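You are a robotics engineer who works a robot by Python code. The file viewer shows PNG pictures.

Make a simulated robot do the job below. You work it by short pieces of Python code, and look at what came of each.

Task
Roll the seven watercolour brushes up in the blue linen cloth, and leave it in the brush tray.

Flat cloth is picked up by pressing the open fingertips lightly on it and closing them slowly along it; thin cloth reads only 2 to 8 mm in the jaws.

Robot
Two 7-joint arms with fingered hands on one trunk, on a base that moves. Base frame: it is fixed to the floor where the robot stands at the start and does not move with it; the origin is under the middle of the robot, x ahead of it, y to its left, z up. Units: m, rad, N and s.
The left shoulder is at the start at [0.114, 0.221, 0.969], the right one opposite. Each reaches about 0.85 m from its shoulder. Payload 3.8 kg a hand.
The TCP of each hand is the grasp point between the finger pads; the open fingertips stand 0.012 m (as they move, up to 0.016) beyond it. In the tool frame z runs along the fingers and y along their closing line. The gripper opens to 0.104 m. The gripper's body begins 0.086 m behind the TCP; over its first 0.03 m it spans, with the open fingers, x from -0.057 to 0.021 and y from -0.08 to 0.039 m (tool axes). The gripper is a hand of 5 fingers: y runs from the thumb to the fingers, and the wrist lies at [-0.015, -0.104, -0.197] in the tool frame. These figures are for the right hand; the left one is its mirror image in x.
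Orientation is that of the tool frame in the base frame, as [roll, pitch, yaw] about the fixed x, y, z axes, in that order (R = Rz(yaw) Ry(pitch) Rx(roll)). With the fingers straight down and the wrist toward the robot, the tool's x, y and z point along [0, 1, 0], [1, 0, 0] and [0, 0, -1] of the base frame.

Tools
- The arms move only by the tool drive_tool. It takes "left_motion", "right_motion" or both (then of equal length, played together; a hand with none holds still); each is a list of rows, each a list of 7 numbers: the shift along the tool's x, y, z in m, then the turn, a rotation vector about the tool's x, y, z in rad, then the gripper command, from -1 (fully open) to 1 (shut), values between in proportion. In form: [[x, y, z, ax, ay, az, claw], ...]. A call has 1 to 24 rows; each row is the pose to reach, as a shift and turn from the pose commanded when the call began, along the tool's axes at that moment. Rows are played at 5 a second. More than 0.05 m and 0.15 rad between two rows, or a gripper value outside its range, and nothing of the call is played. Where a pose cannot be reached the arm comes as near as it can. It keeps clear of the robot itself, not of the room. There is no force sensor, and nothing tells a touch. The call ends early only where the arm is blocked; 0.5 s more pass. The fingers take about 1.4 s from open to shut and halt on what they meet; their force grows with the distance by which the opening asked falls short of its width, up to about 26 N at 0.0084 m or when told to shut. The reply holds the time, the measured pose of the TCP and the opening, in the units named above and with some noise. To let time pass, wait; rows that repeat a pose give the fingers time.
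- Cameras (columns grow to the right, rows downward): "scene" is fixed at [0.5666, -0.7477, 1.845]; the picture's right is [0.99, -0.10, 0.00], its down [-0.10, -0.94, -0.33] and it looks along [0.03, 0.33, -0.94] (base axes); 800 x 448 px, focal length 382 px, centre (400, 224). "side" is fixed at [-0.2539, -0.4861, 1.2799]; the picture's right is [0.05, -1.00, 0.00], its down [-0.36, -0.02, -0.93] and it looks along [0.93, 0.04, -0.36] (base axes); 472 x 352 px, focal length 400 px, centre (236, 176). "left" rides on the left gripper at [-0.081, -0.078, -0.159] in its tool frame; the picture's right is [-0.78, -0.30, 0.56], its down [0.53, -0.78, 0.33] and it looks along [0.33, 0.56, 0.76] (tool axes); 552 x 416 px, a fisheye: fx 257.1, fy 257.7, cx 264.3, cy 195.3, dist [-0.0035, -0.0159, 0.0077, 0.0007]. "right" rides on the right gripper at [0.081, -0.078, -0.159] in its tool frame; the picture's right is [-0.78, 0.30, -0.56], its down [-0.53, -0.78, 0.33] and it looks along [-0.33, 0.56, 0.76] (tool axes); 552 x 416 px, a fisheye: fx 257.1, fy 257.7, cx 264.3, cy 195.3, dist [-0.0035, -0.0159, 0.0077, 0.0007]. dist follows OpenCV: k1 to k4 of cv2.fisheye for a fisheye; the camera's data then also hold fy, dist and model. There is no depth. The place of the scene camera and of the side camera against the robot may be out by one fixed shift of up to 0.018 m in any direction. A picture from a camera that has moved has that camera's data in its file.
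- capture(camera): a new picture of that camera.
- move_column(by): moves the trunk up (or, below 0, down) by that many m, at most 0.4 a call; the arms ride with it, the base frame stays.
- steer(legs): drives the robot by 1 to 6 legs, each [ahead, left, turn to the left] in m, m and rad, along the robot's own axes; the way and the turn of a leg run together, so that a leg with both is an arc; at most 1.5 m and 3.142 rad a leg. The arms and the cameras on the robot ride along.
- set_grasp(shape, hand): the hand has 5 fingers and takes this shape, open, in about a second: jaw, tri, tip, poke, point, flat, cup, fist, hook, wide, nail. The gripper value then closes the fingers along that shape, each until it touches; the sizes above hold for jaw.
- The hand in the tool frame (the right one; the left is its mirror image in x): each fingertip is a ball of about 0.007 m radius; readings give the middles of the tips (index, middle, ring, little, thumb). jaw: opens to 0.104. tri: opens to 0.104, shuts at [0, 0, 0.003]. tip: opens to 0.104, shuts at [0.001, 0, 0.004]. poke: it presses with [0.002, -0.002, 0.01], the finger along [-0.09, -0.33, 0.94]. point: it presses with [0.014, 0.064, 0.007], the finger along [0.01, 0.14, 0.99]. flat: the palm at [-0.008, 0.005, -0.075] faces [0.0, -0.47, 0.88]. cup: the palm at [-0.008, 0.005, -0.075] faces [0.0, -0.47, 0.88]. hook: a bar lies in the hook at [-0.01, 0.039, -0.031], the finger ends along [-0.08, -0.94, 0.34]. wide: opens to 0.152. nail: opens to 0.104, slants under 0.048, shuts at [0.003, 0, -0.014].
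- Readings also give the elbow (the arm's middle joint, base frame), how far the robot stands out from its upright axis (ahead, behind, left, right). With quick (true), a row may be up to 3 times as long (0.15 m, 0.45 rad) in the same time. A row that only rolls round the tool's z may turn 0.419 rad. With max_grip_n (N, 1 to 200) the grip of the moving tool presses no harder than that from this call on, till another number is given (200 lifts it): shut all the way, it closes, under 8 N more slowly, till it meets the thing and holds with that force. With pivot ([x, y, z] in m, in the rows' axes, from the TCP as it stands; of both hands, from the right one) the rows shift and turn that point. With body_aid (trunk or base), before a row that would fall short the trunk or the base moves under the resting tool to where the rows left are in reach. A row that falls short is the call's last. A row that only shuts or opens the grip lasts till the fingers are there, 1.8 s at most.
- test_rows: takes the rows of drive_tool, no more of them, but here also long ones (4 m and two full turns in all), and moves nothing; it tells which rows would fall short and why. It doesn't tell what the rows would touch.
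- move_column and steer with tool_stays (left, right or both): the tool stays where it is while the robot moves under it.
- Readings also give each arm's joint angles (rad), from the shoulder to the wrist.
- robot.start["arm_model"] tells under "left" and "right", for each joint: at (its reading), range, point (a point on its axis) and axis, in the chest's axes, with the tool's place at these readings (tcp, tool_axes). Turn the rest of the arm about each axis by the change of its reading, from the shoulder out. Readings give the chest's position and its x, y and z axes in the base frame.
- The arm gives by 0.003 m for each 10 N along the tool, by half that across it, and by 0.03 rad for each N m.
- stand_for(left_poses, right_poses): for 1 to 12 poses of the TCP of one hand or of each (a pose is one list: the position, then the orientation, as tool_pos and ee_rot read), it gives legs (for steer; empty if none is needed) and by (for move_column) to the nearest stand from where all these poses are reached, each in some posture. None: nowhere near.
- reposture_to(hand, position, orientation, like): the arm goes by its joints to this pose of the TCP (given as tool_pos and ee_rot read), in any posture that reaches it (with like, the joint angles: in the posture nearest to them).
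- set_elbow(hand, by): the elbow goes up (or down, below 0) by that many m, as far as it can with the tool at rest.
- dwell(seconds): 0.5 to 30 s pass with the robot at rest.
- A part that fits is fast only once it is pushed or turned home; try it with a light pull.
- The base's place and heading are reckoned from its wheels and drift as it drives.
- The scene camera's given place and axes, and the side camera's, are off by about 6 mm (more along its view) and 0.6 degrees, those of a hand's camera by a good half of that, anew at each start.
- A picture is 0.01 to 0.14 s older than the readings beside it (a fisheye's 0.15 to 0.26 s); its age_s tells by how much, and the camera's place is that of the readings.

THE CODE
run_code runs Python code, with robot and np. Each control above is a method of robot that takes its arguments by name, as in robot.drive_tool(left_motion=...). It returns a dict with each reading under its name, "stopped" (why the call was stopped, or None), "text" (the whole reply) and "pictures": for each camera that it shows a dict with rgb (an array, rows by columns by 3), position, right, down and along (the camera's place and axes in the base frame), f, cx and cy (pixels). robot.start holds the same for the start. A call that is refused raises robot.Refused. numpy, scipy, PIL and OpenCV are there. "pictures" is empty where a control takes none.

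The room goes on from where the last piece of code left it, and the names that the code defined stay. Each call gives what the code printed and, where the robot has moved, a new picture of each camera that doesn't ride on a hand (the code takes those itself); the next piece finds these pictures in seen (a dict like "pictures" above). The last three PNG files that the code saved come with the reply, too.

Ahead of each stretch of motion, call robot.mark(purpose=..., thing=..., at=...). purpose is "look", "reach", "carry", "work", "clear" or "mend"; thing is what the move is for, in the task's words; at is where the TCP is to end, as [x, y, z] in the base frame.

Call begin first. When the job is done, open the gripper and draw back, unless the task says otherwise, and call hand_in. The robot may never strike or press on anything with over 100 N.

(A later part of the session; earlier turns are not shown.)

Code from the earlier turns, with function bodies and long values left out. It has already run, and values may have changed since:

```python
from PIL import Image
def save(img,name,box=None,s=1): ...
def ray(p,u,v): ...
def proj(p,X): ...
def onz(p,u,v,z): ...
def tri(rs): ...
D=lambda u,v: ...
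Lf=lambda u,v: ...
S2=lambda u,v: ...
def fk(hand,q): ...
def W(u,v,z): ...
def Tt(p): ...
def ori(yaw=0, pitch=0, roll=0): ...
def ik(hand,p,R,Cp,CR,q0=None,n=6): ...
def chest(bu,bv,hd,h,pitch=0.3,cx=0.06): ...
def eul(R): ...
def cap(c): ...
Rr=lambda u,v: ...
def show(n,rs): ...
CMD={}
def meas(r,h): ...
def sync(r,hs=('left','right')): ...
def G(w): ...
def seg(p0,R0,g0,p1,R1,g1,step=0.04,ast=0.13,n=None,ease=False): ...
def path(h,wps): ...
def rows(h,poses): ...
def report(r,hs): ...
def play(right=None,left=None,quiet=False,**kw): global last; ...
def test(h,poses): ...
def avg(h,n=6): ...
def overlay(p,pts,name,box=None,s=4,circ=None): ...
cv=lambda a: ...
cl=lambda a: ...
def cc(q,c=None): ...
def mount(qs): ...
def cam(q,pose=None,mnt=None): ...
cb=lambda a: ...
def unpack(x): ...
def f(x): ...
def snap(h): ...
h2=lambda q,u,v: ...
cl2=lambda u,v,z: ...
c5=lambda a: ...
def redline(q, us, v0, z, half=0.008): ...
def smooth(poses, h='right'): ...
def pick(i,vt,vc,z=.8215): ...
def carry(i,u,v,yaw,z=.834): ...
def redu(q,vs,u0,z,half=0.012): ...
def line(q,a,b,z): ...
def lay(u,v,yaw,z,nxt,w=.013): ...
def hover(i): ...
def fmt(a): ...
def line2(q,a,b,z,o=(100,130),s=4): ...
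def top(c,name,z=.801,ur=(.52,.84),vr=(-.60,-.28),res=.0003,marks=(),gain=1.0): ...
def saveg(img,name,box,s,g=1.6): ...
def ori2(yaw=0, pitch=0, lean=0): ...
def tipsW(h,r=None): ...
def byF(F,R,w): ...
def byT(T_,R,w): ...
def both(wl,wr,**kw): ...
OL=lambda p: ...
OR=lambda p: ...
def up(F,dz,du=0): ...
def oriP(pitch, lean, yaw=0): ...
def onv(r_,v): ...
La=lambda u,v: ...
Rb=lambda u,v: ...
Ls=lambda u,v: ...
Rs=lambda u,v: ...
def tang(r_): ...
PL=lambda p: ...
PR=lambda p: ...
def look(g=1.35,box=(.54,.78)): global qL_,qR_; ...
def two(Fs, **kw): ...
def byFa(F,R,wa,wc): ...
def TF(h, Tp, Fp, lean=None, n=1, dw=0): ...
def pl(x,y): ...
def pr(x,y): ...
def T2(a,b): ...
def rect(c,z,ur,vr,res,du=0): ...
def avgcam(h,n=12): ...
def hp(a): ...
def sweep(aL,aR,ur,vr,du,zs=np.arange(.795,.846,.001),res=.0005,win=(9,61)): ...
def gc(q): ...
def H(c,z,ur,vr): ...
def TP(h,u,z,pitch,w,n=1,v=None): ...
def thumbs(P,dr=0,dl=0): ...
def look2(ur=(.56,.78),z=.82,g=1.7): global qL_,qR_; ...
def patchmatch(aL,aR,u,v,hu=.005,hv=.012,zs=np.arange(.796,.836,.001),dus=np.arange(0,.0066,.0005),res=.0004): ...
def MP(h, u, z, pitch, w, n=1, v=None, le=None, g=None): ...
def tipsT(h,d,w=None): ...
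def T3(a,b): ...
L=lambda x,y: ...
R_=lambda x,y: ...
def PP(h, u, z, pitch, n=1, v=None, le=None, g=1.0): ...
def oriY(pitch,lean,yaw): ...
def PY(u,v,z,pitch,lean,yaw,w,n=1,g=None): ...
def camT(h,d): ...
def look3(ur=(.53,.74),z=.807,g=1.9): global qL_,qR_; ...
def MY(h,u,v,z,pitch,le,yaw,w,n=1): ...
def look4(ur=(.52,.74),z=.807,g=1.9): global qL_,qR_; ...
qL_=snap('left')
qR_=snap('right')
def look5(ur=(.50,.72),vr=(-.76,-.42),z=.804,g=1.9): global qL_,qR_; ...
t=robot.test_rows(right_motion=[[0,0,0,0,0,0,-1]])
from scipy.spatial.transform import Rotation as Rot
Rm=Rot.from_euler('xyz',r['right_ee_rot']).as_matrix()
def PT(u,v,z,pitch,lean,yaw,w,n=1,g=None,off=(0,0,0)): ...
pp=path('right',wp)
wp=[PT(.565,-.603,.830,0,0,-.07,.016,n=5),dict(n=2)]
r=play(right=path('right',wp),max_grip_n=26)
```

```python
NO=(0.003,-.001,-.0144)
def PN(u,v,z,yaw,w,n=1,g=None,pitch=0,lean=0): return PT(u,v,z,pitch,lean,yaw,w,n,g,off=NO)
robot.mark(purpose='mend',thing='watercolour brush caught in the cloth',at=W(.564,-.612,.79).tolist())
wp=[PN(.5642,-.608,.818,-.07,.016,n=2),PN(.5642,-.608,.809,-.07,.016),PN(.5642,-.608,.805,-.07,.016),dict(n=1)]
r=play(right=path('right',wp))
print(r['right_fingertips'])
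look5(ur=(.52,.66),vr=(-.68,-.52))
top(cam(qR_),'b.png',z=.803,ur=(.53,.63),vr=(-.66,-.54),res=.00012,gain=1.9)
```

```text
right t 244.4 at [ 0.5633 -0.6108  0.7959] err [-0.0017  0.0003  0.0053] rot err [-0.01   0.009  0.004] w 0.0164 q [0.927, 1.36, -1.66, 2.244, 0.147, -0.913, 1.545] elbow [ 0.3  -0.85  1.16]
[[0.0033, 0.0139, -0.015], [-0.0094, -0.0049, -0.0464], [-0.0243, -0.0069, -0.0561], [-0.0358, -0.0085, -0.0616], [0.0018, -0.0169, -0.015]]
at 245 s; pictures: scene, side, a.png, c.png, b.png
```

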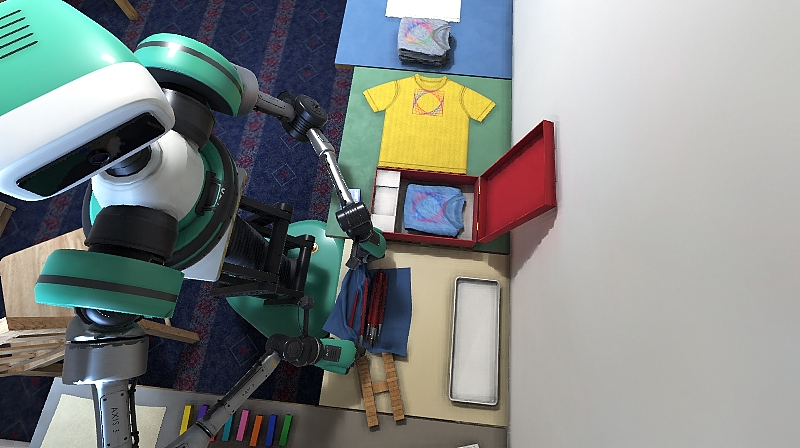

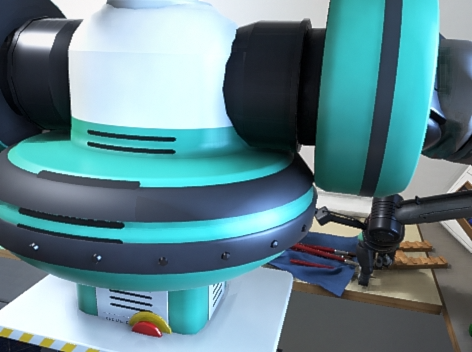

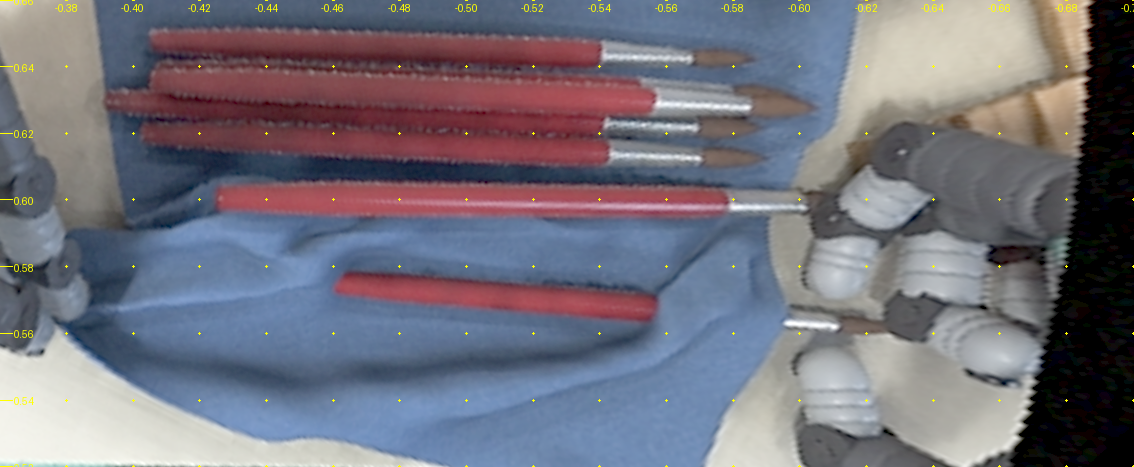

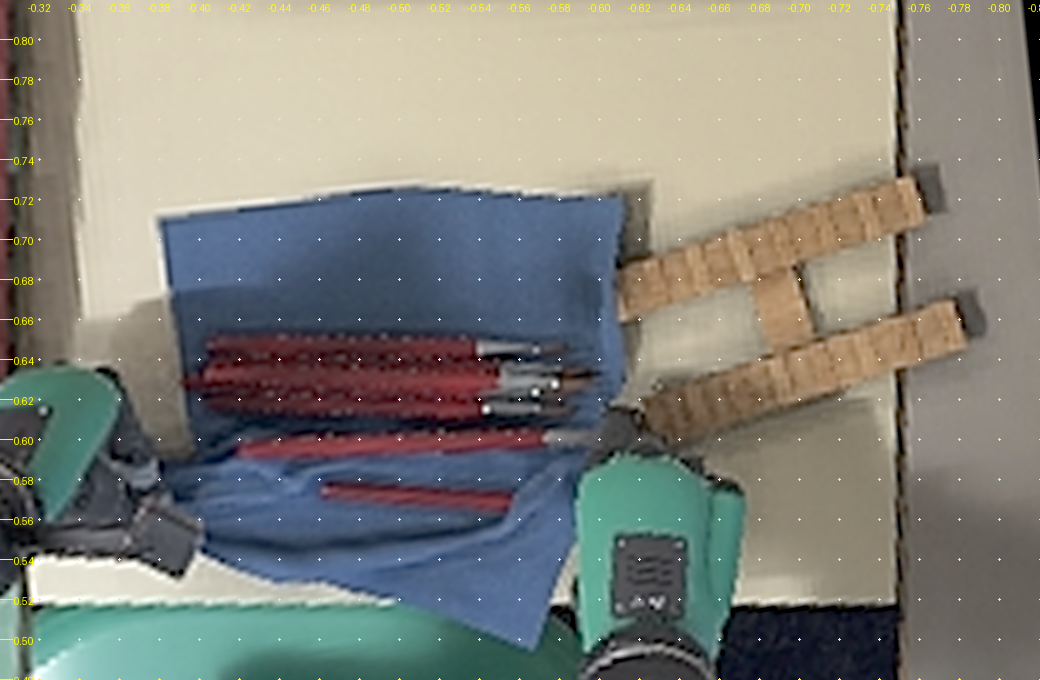

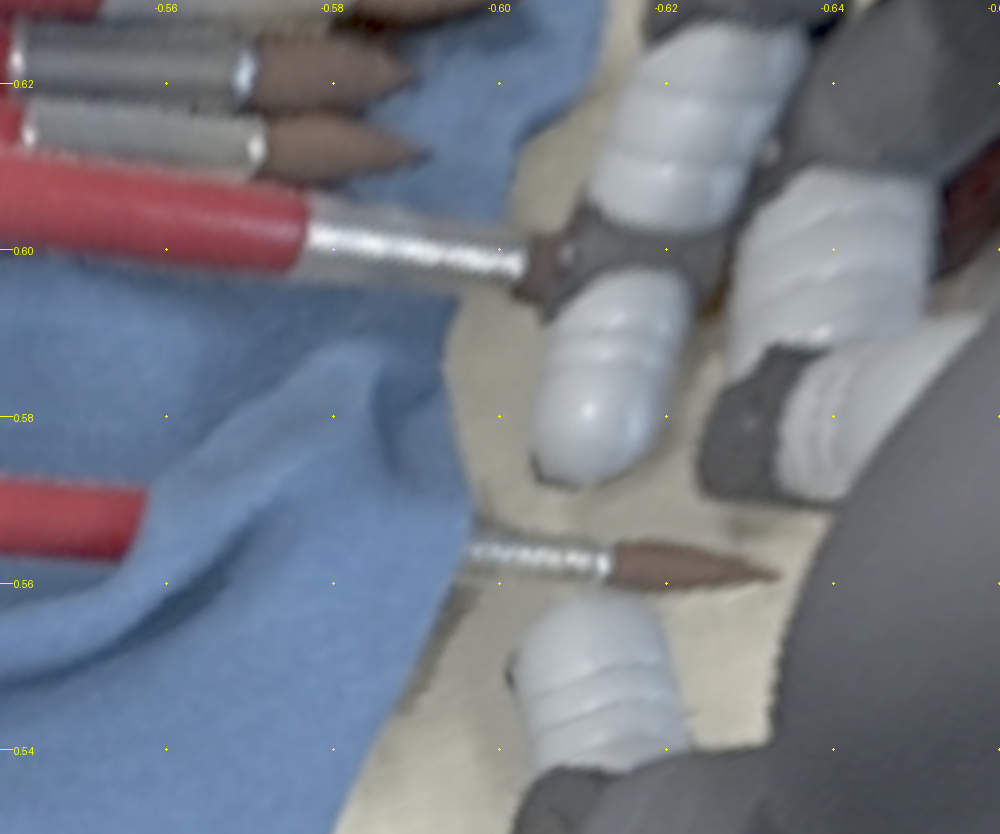

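```python
cL=cam(qL_);cR=cam(qR_)
pL=Tt(cL['position']);pR=Tt(cR['position']);print(pL,pR)
def tri2(a,za,b,zb):
    d1=np.array([*a,za])-pL;d2=np.array([*b,zb])-pR
    A=np.stack([d1,-d2],1);t=np.linalg.lstsq(A,pR-pL,rcond=None)[0]
    return (pL+t[0]*d1).round(4),(pR+t[1]*d2).round(4)
print('DIP',tri2((.595,-.611),.804,(.599,-.608),.803))
print('butt',tri2((.600,-.578),.804,(.601,-.577),.803))
Image.fromarray(cL['rgb']).crop((300,60,552,300)).resize((1008,960),Image.BICUBIC).save('a.png')
Image.fromarray(cR['rgb']).crop((150,100,420,330)).resize((1080,920),Image.BICUBIC).save('b.png')
s=cap('side');Image.fromarray(s['rgb']).crop((300,200,450,310)).resize((1050,770),Image.BICUBIC).save('c.png')
```

```text
[ 0.5841 -0.4295  1.0032] [ 0.4969 -0.5243  0.9484]
DIP (array([ 0.5946, -0.6049,  0.8107]), array([ 0.5942, -0.6041,  0.8099]))
butt (array([ 0.5999, -0.5768,  0.8055]), array([ 0.5995, -0.5762,  0.8051]))
at 245 s; pictures: a.png, b.png, c.png
```

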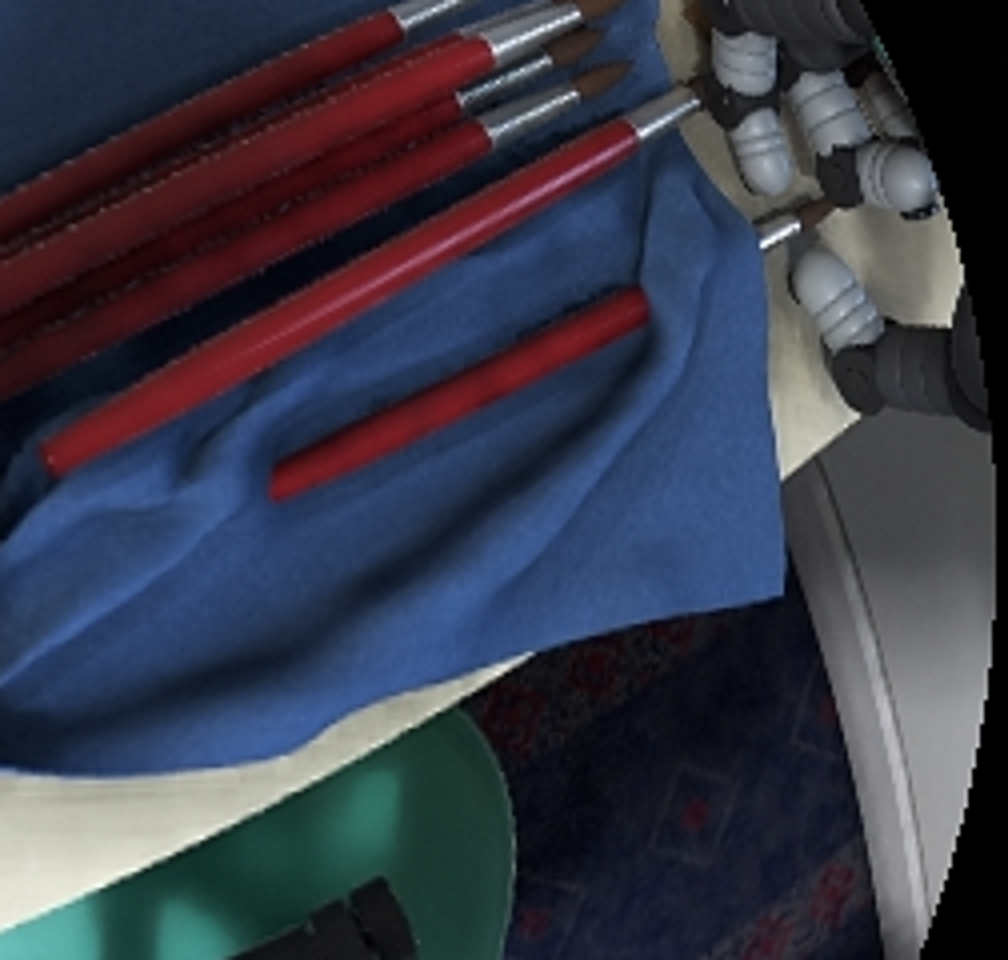

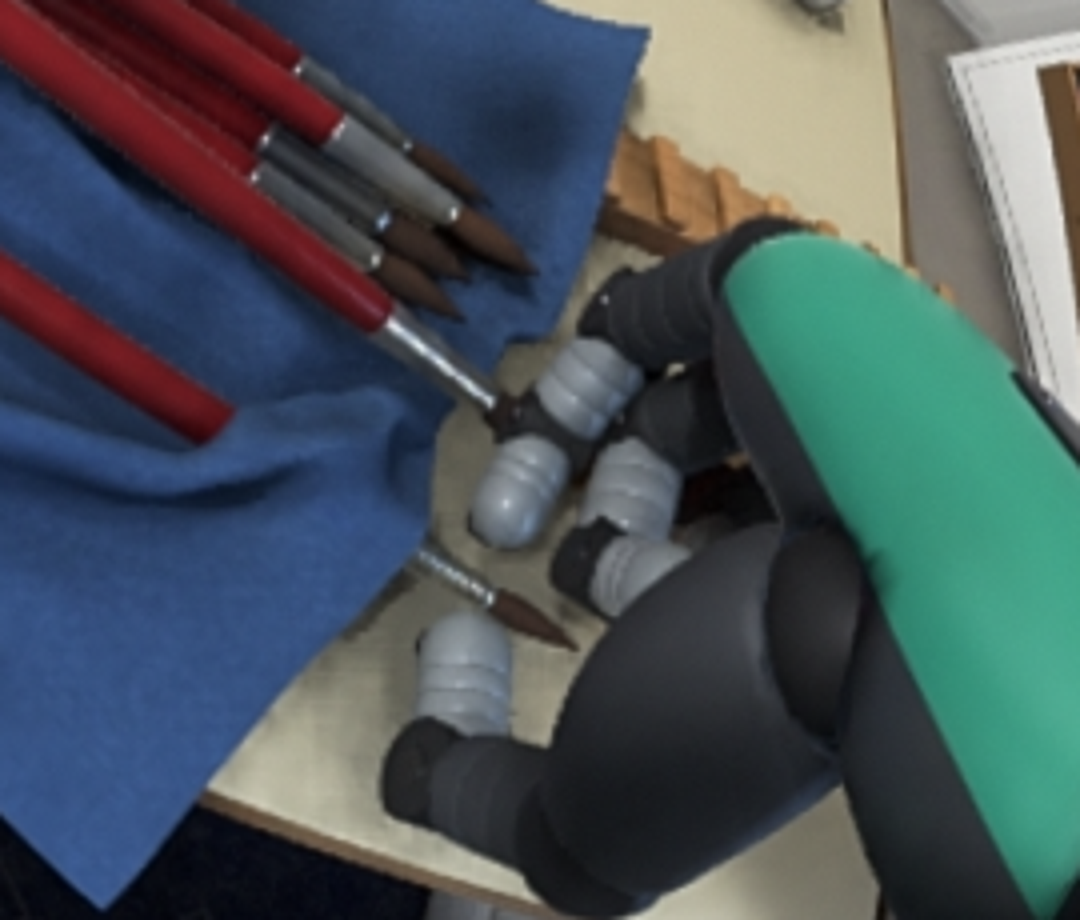

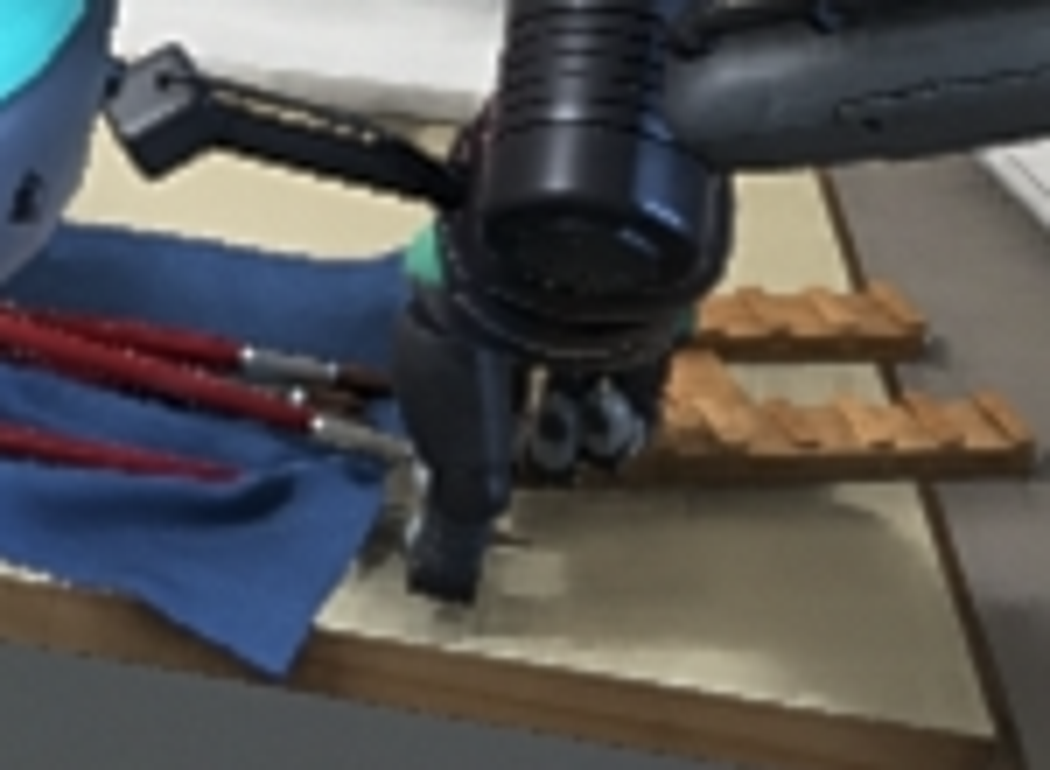

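```python
robot.mark(purpose='mend',thing='watercolour brush caught in the cloth',at=W(.564,-.608,.836).tolist())
wp=[PN(.5642,-.608,.811,-.07,.016),PN(.5642,-.608,.8165,-.07,.016,n=3),PN(.5642,-.608,.850,-.07,.03,n=2)]
r=play(right=path('right',wp))
r=robot.set_grasp(shape='tip',hand='right');last=r;CMD['right'][2]=-1.
wp=[PT(.5645,-.607,.830,0,0,-.07,.014,n=5,off=(.001,0,.004)),dict(n=1)]
r=play(right=path('right',wp))
print(r['right_fingertips'])
look5(ur=(.52,.66),vr=(-.68,-.52))
top(cam(qR_),'b.png',z=.804,ur=(.53,.63),vr=(-.66,-.54),res=.00012,gain=1.9)
```

```text
right t 246.8 at [ 0.5635 -0.6121  0.8367] err [-0.0014 -0.0011  0.0011] rot err [ 0.     0.003 -0.   ] w 0.0293 q [0.983, 1.44, -1.606, 2.344, 0.288, -0.953, 1.44] elbow [ 0.28 -0.86  1.18]
right t 252.9 at [ 0.5658 -0.6087  0.8354] err [ 0.0014 -0.0007  0.0014] rot err [ 0.002  0.005 -0.   ] w 0.0121 q [0.977, 1.426, -1.606, 2.346, 0.279, -0.965, 1.447] elbow [ 0.28 -0.86  1.18]
[[0.0008, 0.0133, 0.0042], [-0.0094, -0.0049, -0.0464], [-0.0248, -0.0075, -0.0554], [-0.0358, -0.0085, -0.0616], [-0.0001, -0.0154, 0.0031]]
at 254 s; pictures: scene, side, a.png, c.png, b.png
```

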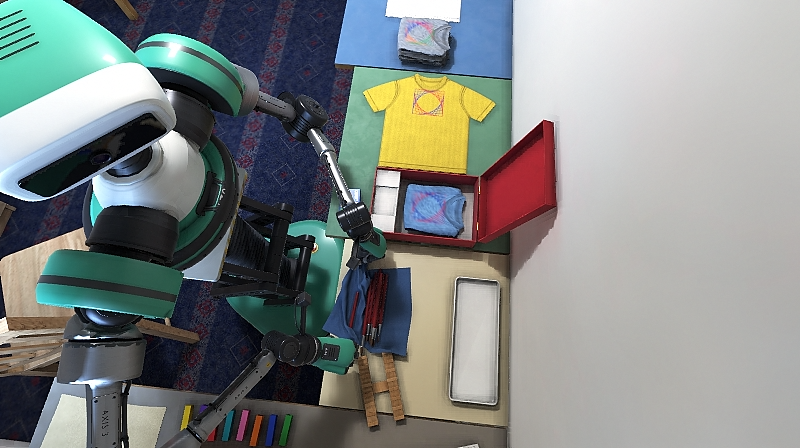

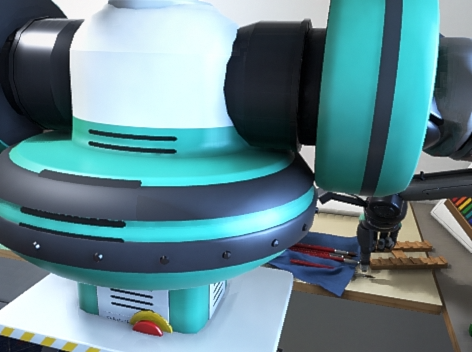

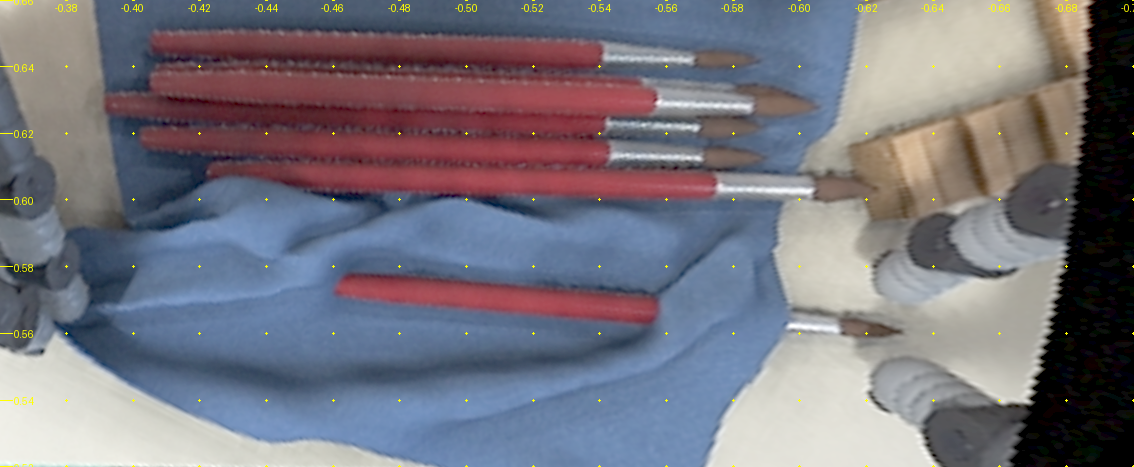

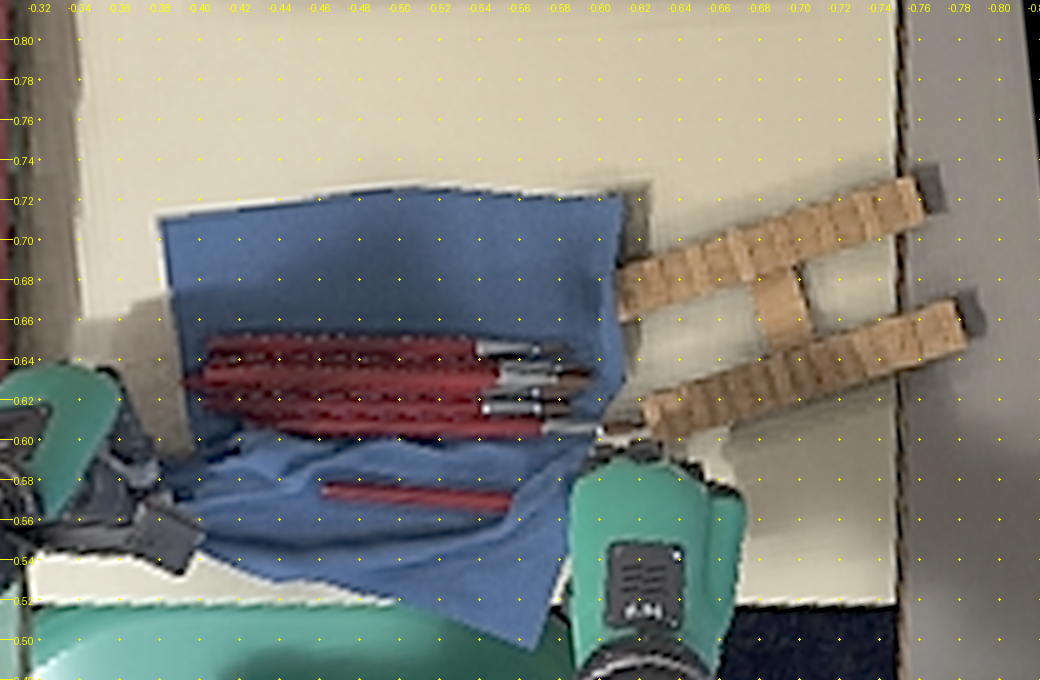

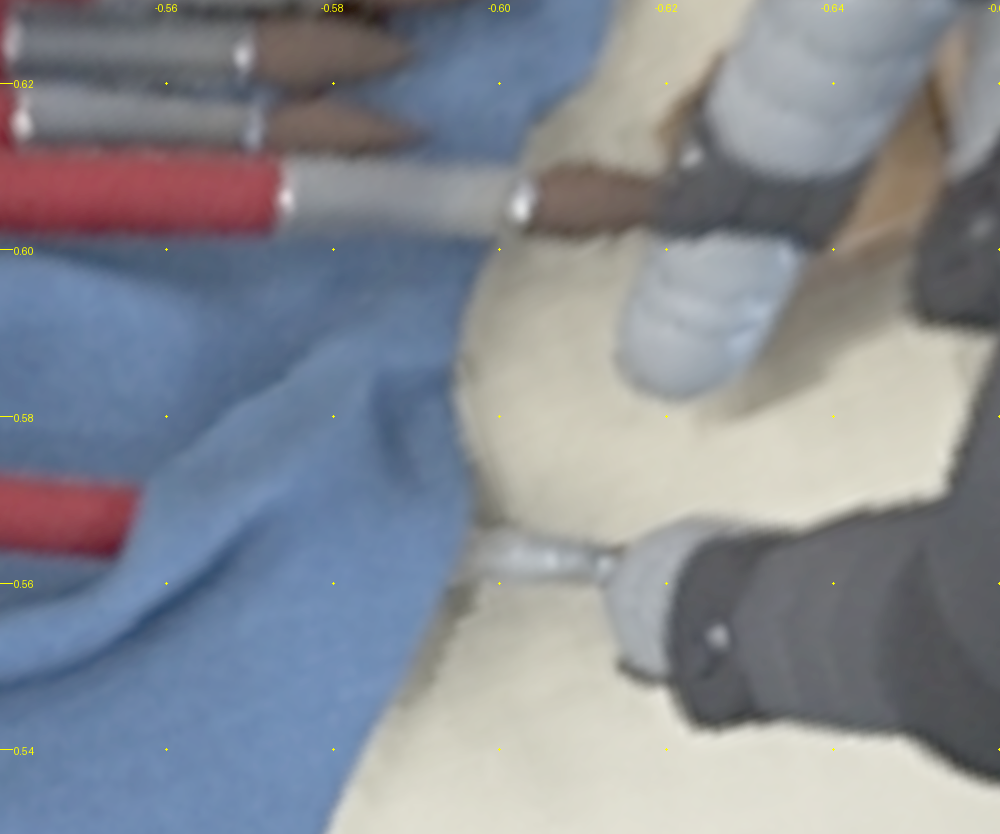

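```python
TO=(.0005,-.001,.0037)
def PI(u,v,z,yaw,w,n=1,g=None,pitch=-.03,lean=0): return PT(u,v,z,pitch,lean,yaw,w,n,g,off=TO)
robot.mark(purpose='mend',thing='watercolour brush caught in the cloth',at=W(.564,-.606,.81).tolist())
wp=[PI(.5632,-.6045,.814,-.07,.014,n=2),PI(.5632,-.6045,.808,-.07,.014),PI(.5632,-.6045,.8055,-.07,.014),dict(n=1)]
r=play(right=path('right',wp));print(r['right_fingertips'])
r=play(right=path('right',[dict(g=1,n=1)]),max_grip_n=14);print(r['right_fingertips'])
look5(ur=(.52,.66),vr=(-.68,-.52))
top(cam(qR_),'b.png',z=.804,ur=(.53,.63),vr=(-.66,-.54),res=.00012,gain=1.9)
```

```text
right t 255.5 at [ 0.5621 -0.6055  0.8125] err [-0.0019 -0.0004  0.0033] rot err [ 0.001 -0.001  0.001] w 0.0132 q [0.922, 1.377, -1.628, 2.299, 0.147, -0.956, 1.531] elbow [ 0.29 -0.85  1.16]
[[0.0008, 0.0133, 0.0042], [-0.0094, -0.0049, -0.0464], [-0.0248, -0.0075, -0.0554], [-0.0358, -0.0085, -0.0616], [-0.0001, -0.0154, 0.0031]]
right t 256.6 at [ 0.5632 -0.6051  0.814 ] err [-0.0009 -0.      0.0048] rot err [ 0.003 -0.001  0.001] w 0.0001 q [0.922, 1.379, -1.628, 2.302, 0.152, -0.956, 1.527] elbow [ 0.29 -0.85  1.16]
[[0.0019, 0.0026, 0.0046], [-0.0096, -0.0039, -0.0483], [-0.0254, -0.0067, -0.0569], [-0.037, -0.0086, -0.0624], [0.0005, -0.012, 0.003]]
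at 258 s; pictures: scene, side, a.png, c.png, b.png
```

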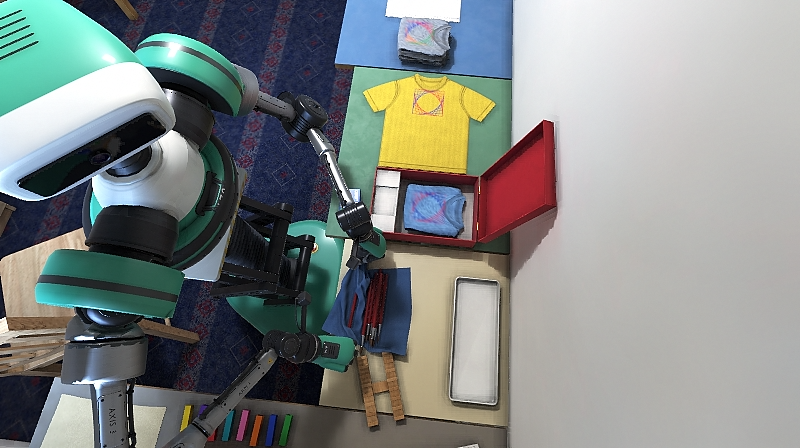

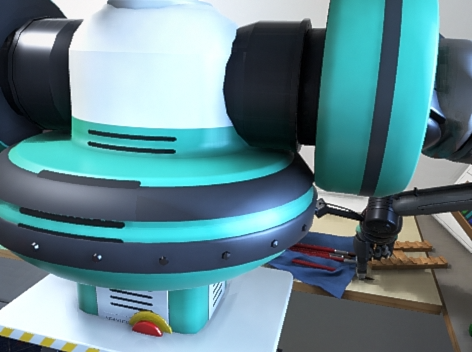

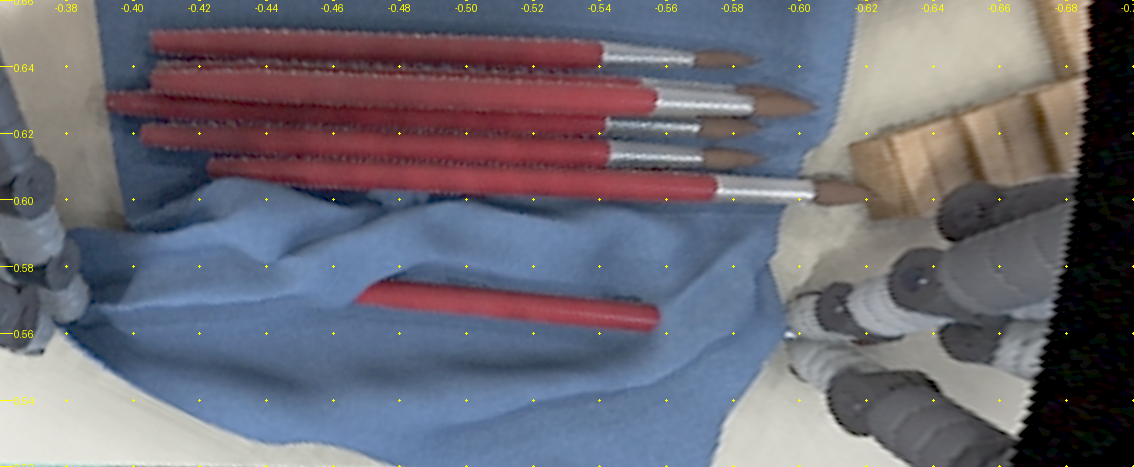

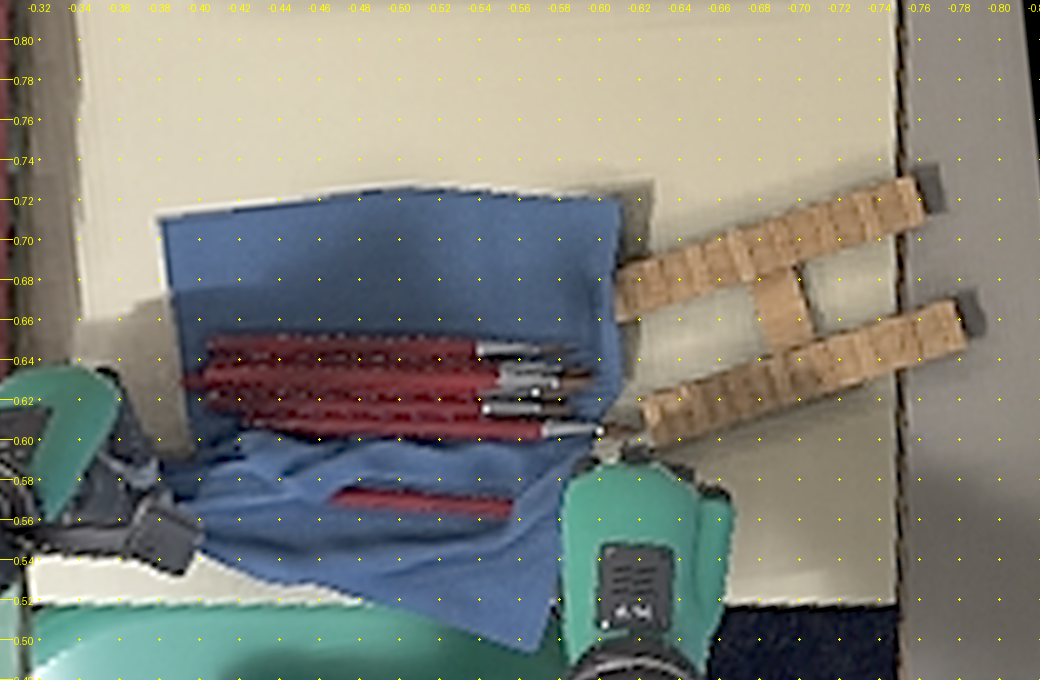

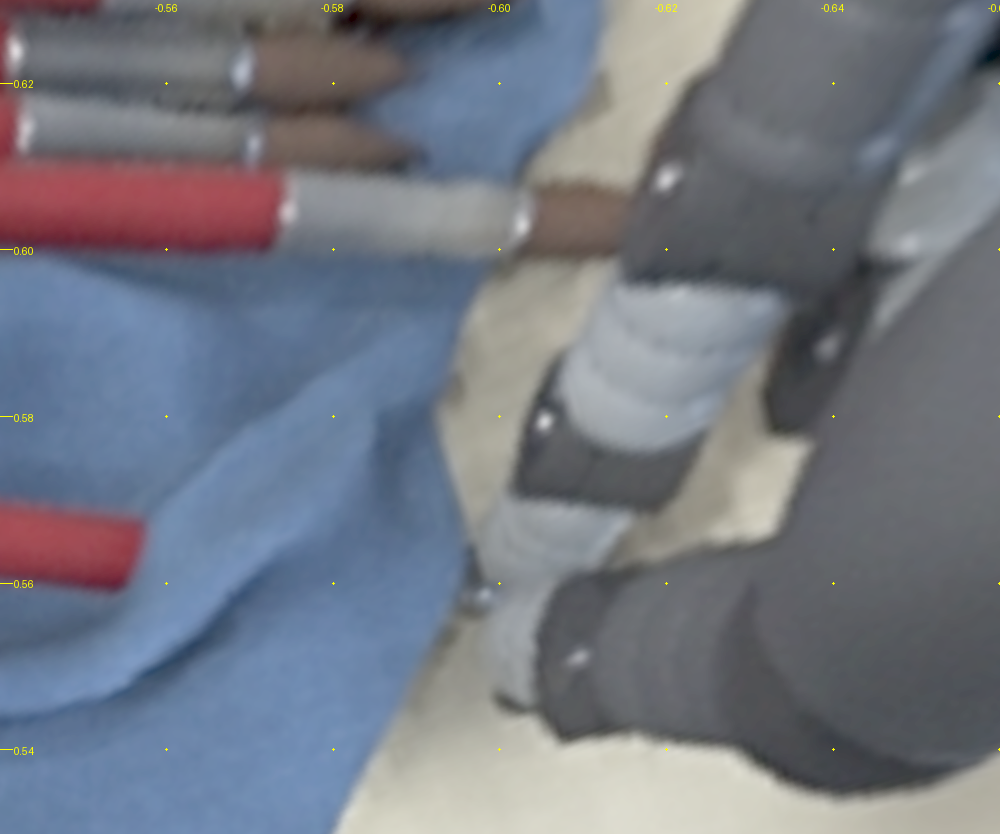

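```python
robot.mark(purpose='mend',thing='watercolour brush caught in the cloth',at=W(.555,-.632,.81).tolist())
wp=[PI(.559,-.606,.8065,-.07,0,g=1,n=1),PI(.5565,-.631,.8065,-.07,0,g=1,n=5)]
r=play(right=path('right',wp));print(r['right_fingertips'])
look5(ur=(.50,.66),vr=(-.70,-.42))
```

```text
right t 259.2 at [ 0.5569 -0.6314  0.8121] err [-0.0005  0.0001  0.0019] rot err [0.001 0.001 0.001] w 0.0001 q [0.904, 1.463, -1.627, 2.3, 0.134, -0.871, 1.524] elbow [ 0.27 -0.86  1.18]
[[0.0019, 0.0026, 0.0046], [-0.0095, -0.0039, -0.052], [-0.0248, -0.0062, -0.0601], [-0.0357, -0.0072, -0.0649], [0.0001, -0.007, 0.0019]]
at 261 s; pictures: scene, side, a.png, b.png, c.png
```

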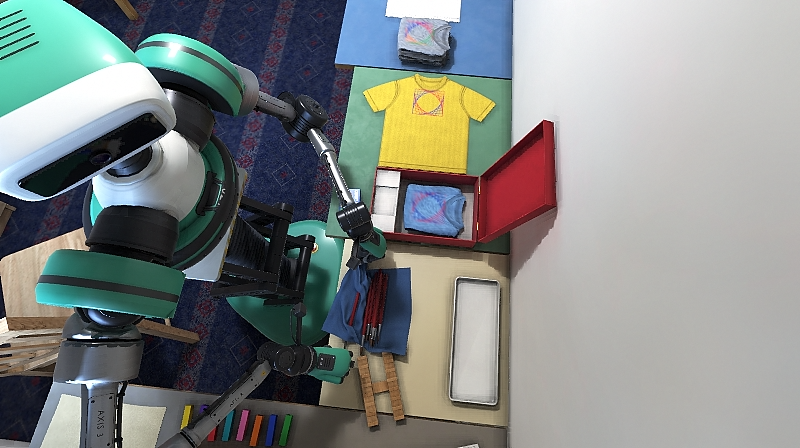

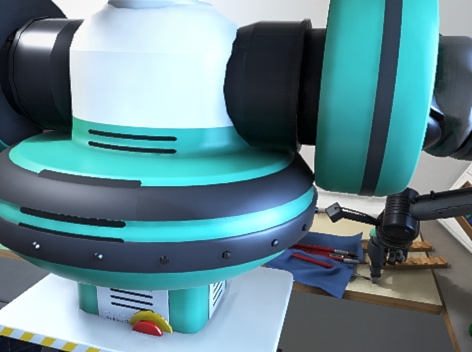

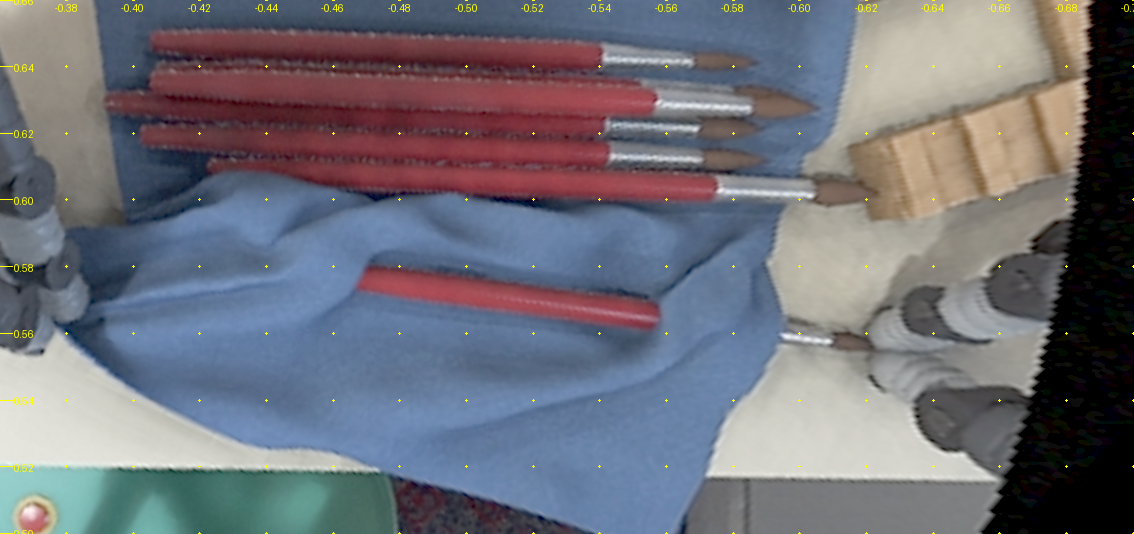

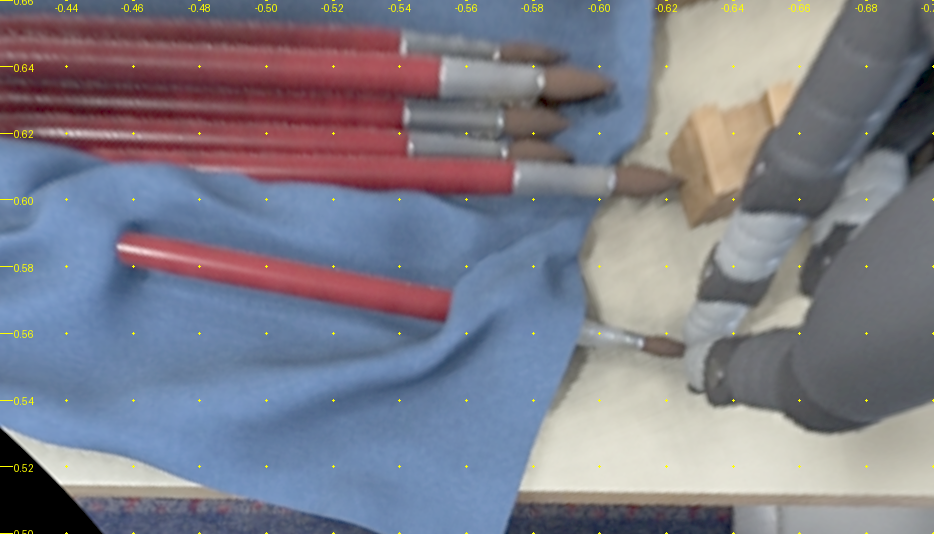

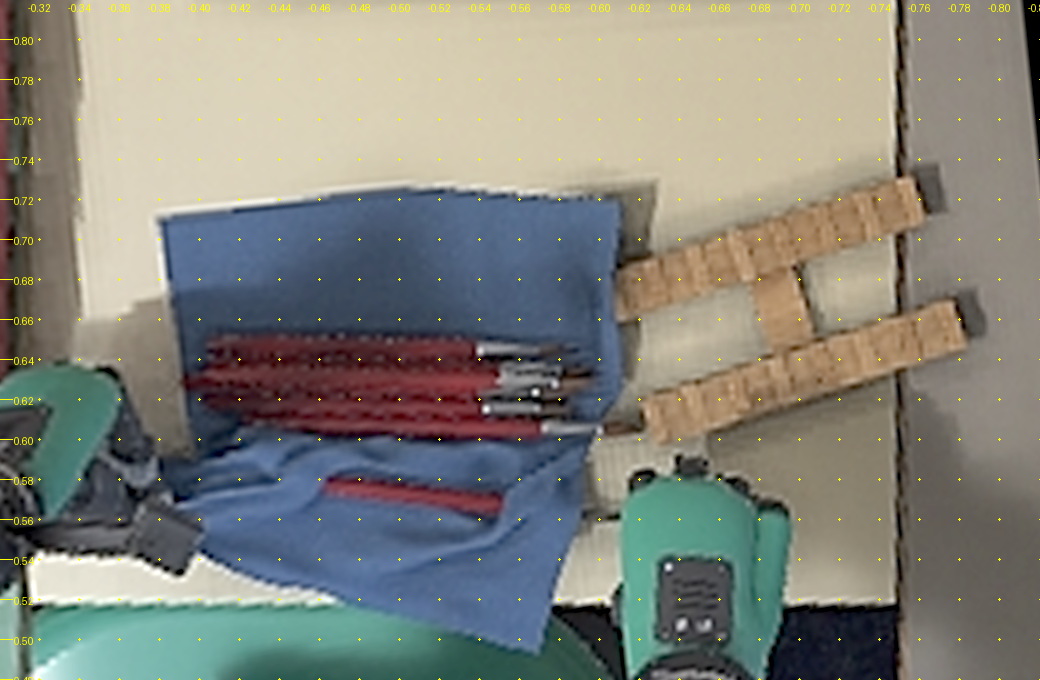

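```python
robot.mark(purpose='mend',thing='watercolour brush caught in the cloth',at=W(.555,-.606,.822).tolist())
wp=[PI(.549,-.629,.8075,-.07,0,g=1,n=2),PI(.549,-.629,.814,-.07,0,g=1),PI(.553,-.612,.84,-.1,.02,n=2,pitch=0)]
pp=path('right',wp)
r=play(right=pp,max_grip_n=26)
r=robot.set_grasp(shape='nail',hand='right');last=r;CMD['right'][2]=-1.
r=play(right=path('right',[PN(.556,-.606,.845,-.1,.016,n=4),PN(.556,-.606,.83,-.1,.015,n=3)]));print(r['right_fingertips'])
look5(ur=(.50,.66),vr=(-.68,-.52))
top(cam(qR_),'b.png',z=.804,ur=(.52,.62),vr=(-.66,-.54),res=.00012,gain=1.9)
```

```text
right t 262.2 at [ 0.5538 -0.6152  0.8441] err [-0.0002 -0.0026  0.0004] rot err [-0.002  0.    -0.   ] w 0.0167 q [0.944, 1.473, -1.573, 2.395, 0.272, -0.984, 1.471] elbow [ 0.27 -0.86  1.18]
right t 264.9 at [ 0.5551 -0.6101  0.8164] err [-0.0015 -0.001   0.0008] rot err [-0.003  0.004 -0.001] w 0.0156 q [0.897, 1.403, -1.595, 2.321, 0.19, -0.97, 1.522] elbow [ 0.28 -0.85  1.17]
[[0.0032, 0.0123, -0.0149], [-0.0084, -0.0037, -0.0484], [-0.0236, -0.0068, -0.0562], [-0.0373, -0.0075, -0.0617], [0.0038, -0.0159, -0.015]]
at 265 s; pictures: scene, side, a.png, c.png, b.png
```

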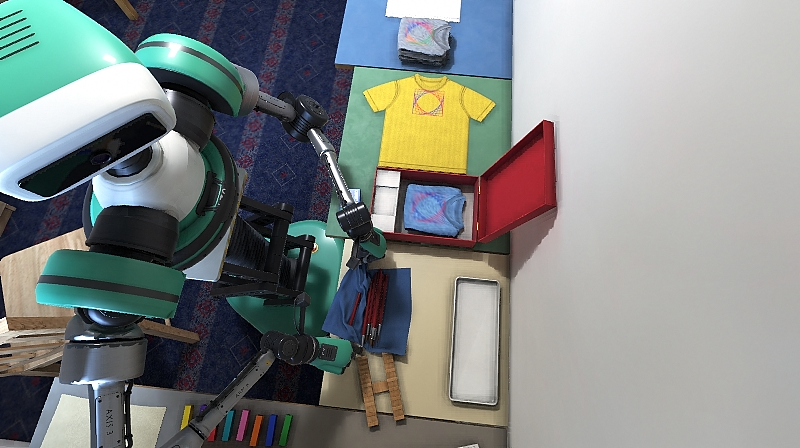

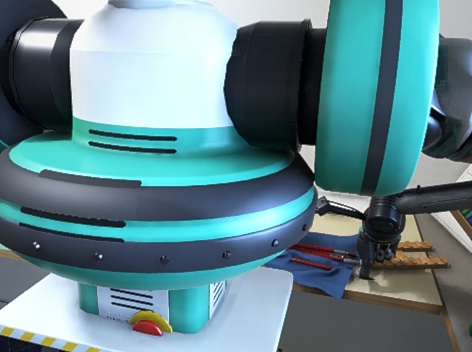

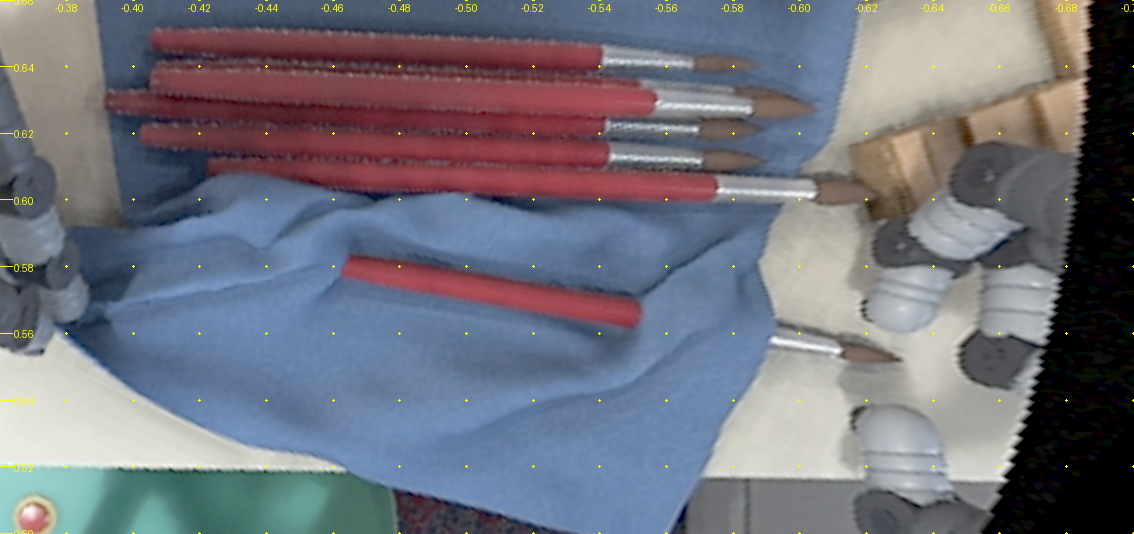

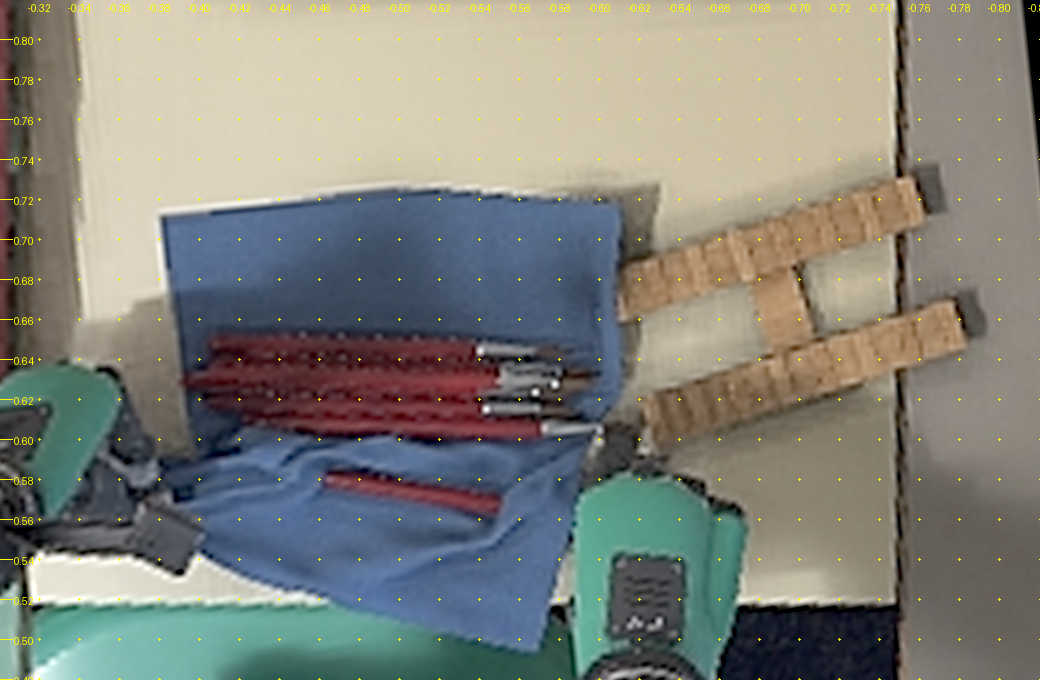

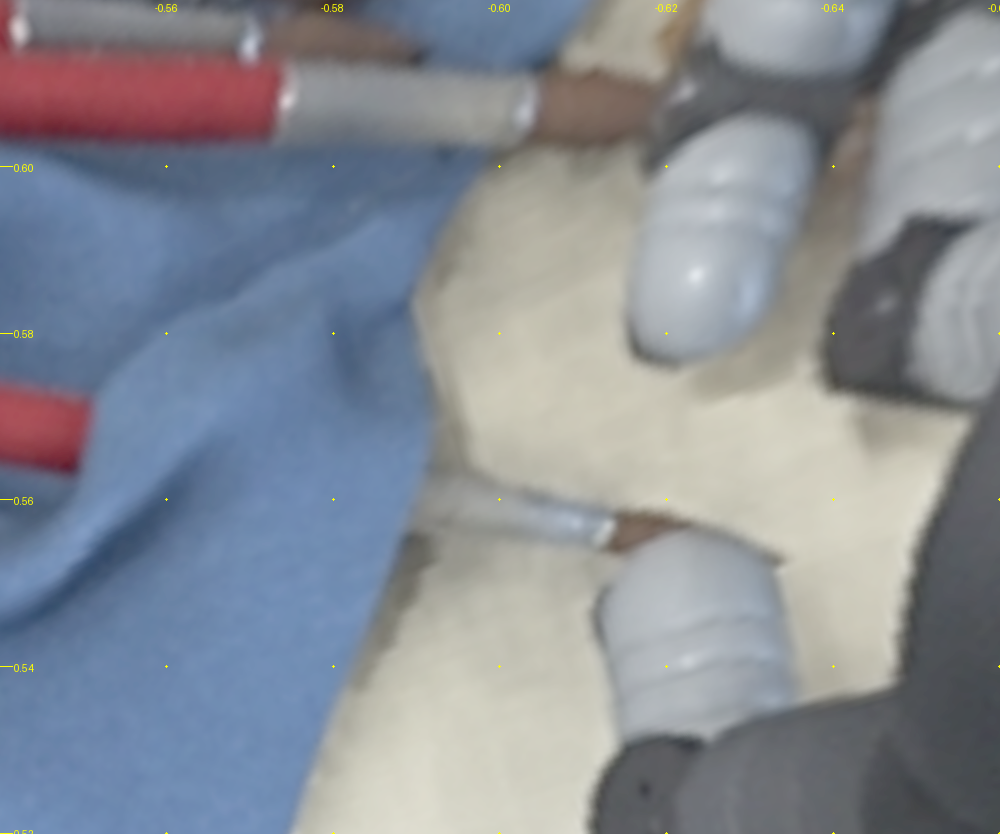

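```python
robot.mark(purpose='mend',thing='watercolour brush caught in the cloth',at=W(.558,-.605,.80).tolist())
wp=[PN(.559,-.6015,.816,-.15,.015,n=2),PN(.559,-.6015,.809,-.15,.015),PN(.559,-.6015,.8062,-.15,.015),dict(n=1)]
r=play(right=path('right',wp));print(r['right_fingertips'])
r=play(right=path('right',[dict(g=1,n=1)]),max_grip_n=5);print(r['right_fingertips'])
look5(ur=(.50,.66),vr=(-.68,-.52))
top(cam(qR_),'b.png',z=.804,ur=(.52,.62),vr=(-.66,-.54),res=.00012,gain=1.9)
```

```text
right t 266.2 at [ 0.5583 -0.6045  0.7928] err [-0.0013  0.0001  0.001 ] rot err [-0.004  0.005 -0.001] w 0.015 q [0.923, 1.326, -1.672, 2.258, 0.133, -1.004, 1.62] elbow [ 0.3  -0.85  1.16]
[[0.0026, 0.0133, -0.0139], [-0.0087, -0.0041, -0.0468], [-0.0255, -0.0077, -0.055], [-0.0373, -0.0075, -0.0617], [0.0028, -0.016, -0.0147]]
right t 266.9 at [ 0.5607 -0.6052  0.7938] err [ 0.0011 -0.0006  0.002 ] rot err [-0.006  0.005 -0.001] w 0.0071 q [0.925, 1.326, -1.67, 2.258, 0.131, -1.004, 1.62] elbow [ 0.3  -0.85  1.16]
[[0.003, 0.0092, -0.013], [-0.0087, -0.0041, -0.0468], [-0.0255, -0.0077, -0.055], [-0.0373, -0.0075, -0.0617], [0.0019, -0.0105, -0.0147]]
at 267 s; pictures: scene, side, a.png, c.png, b.png
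```

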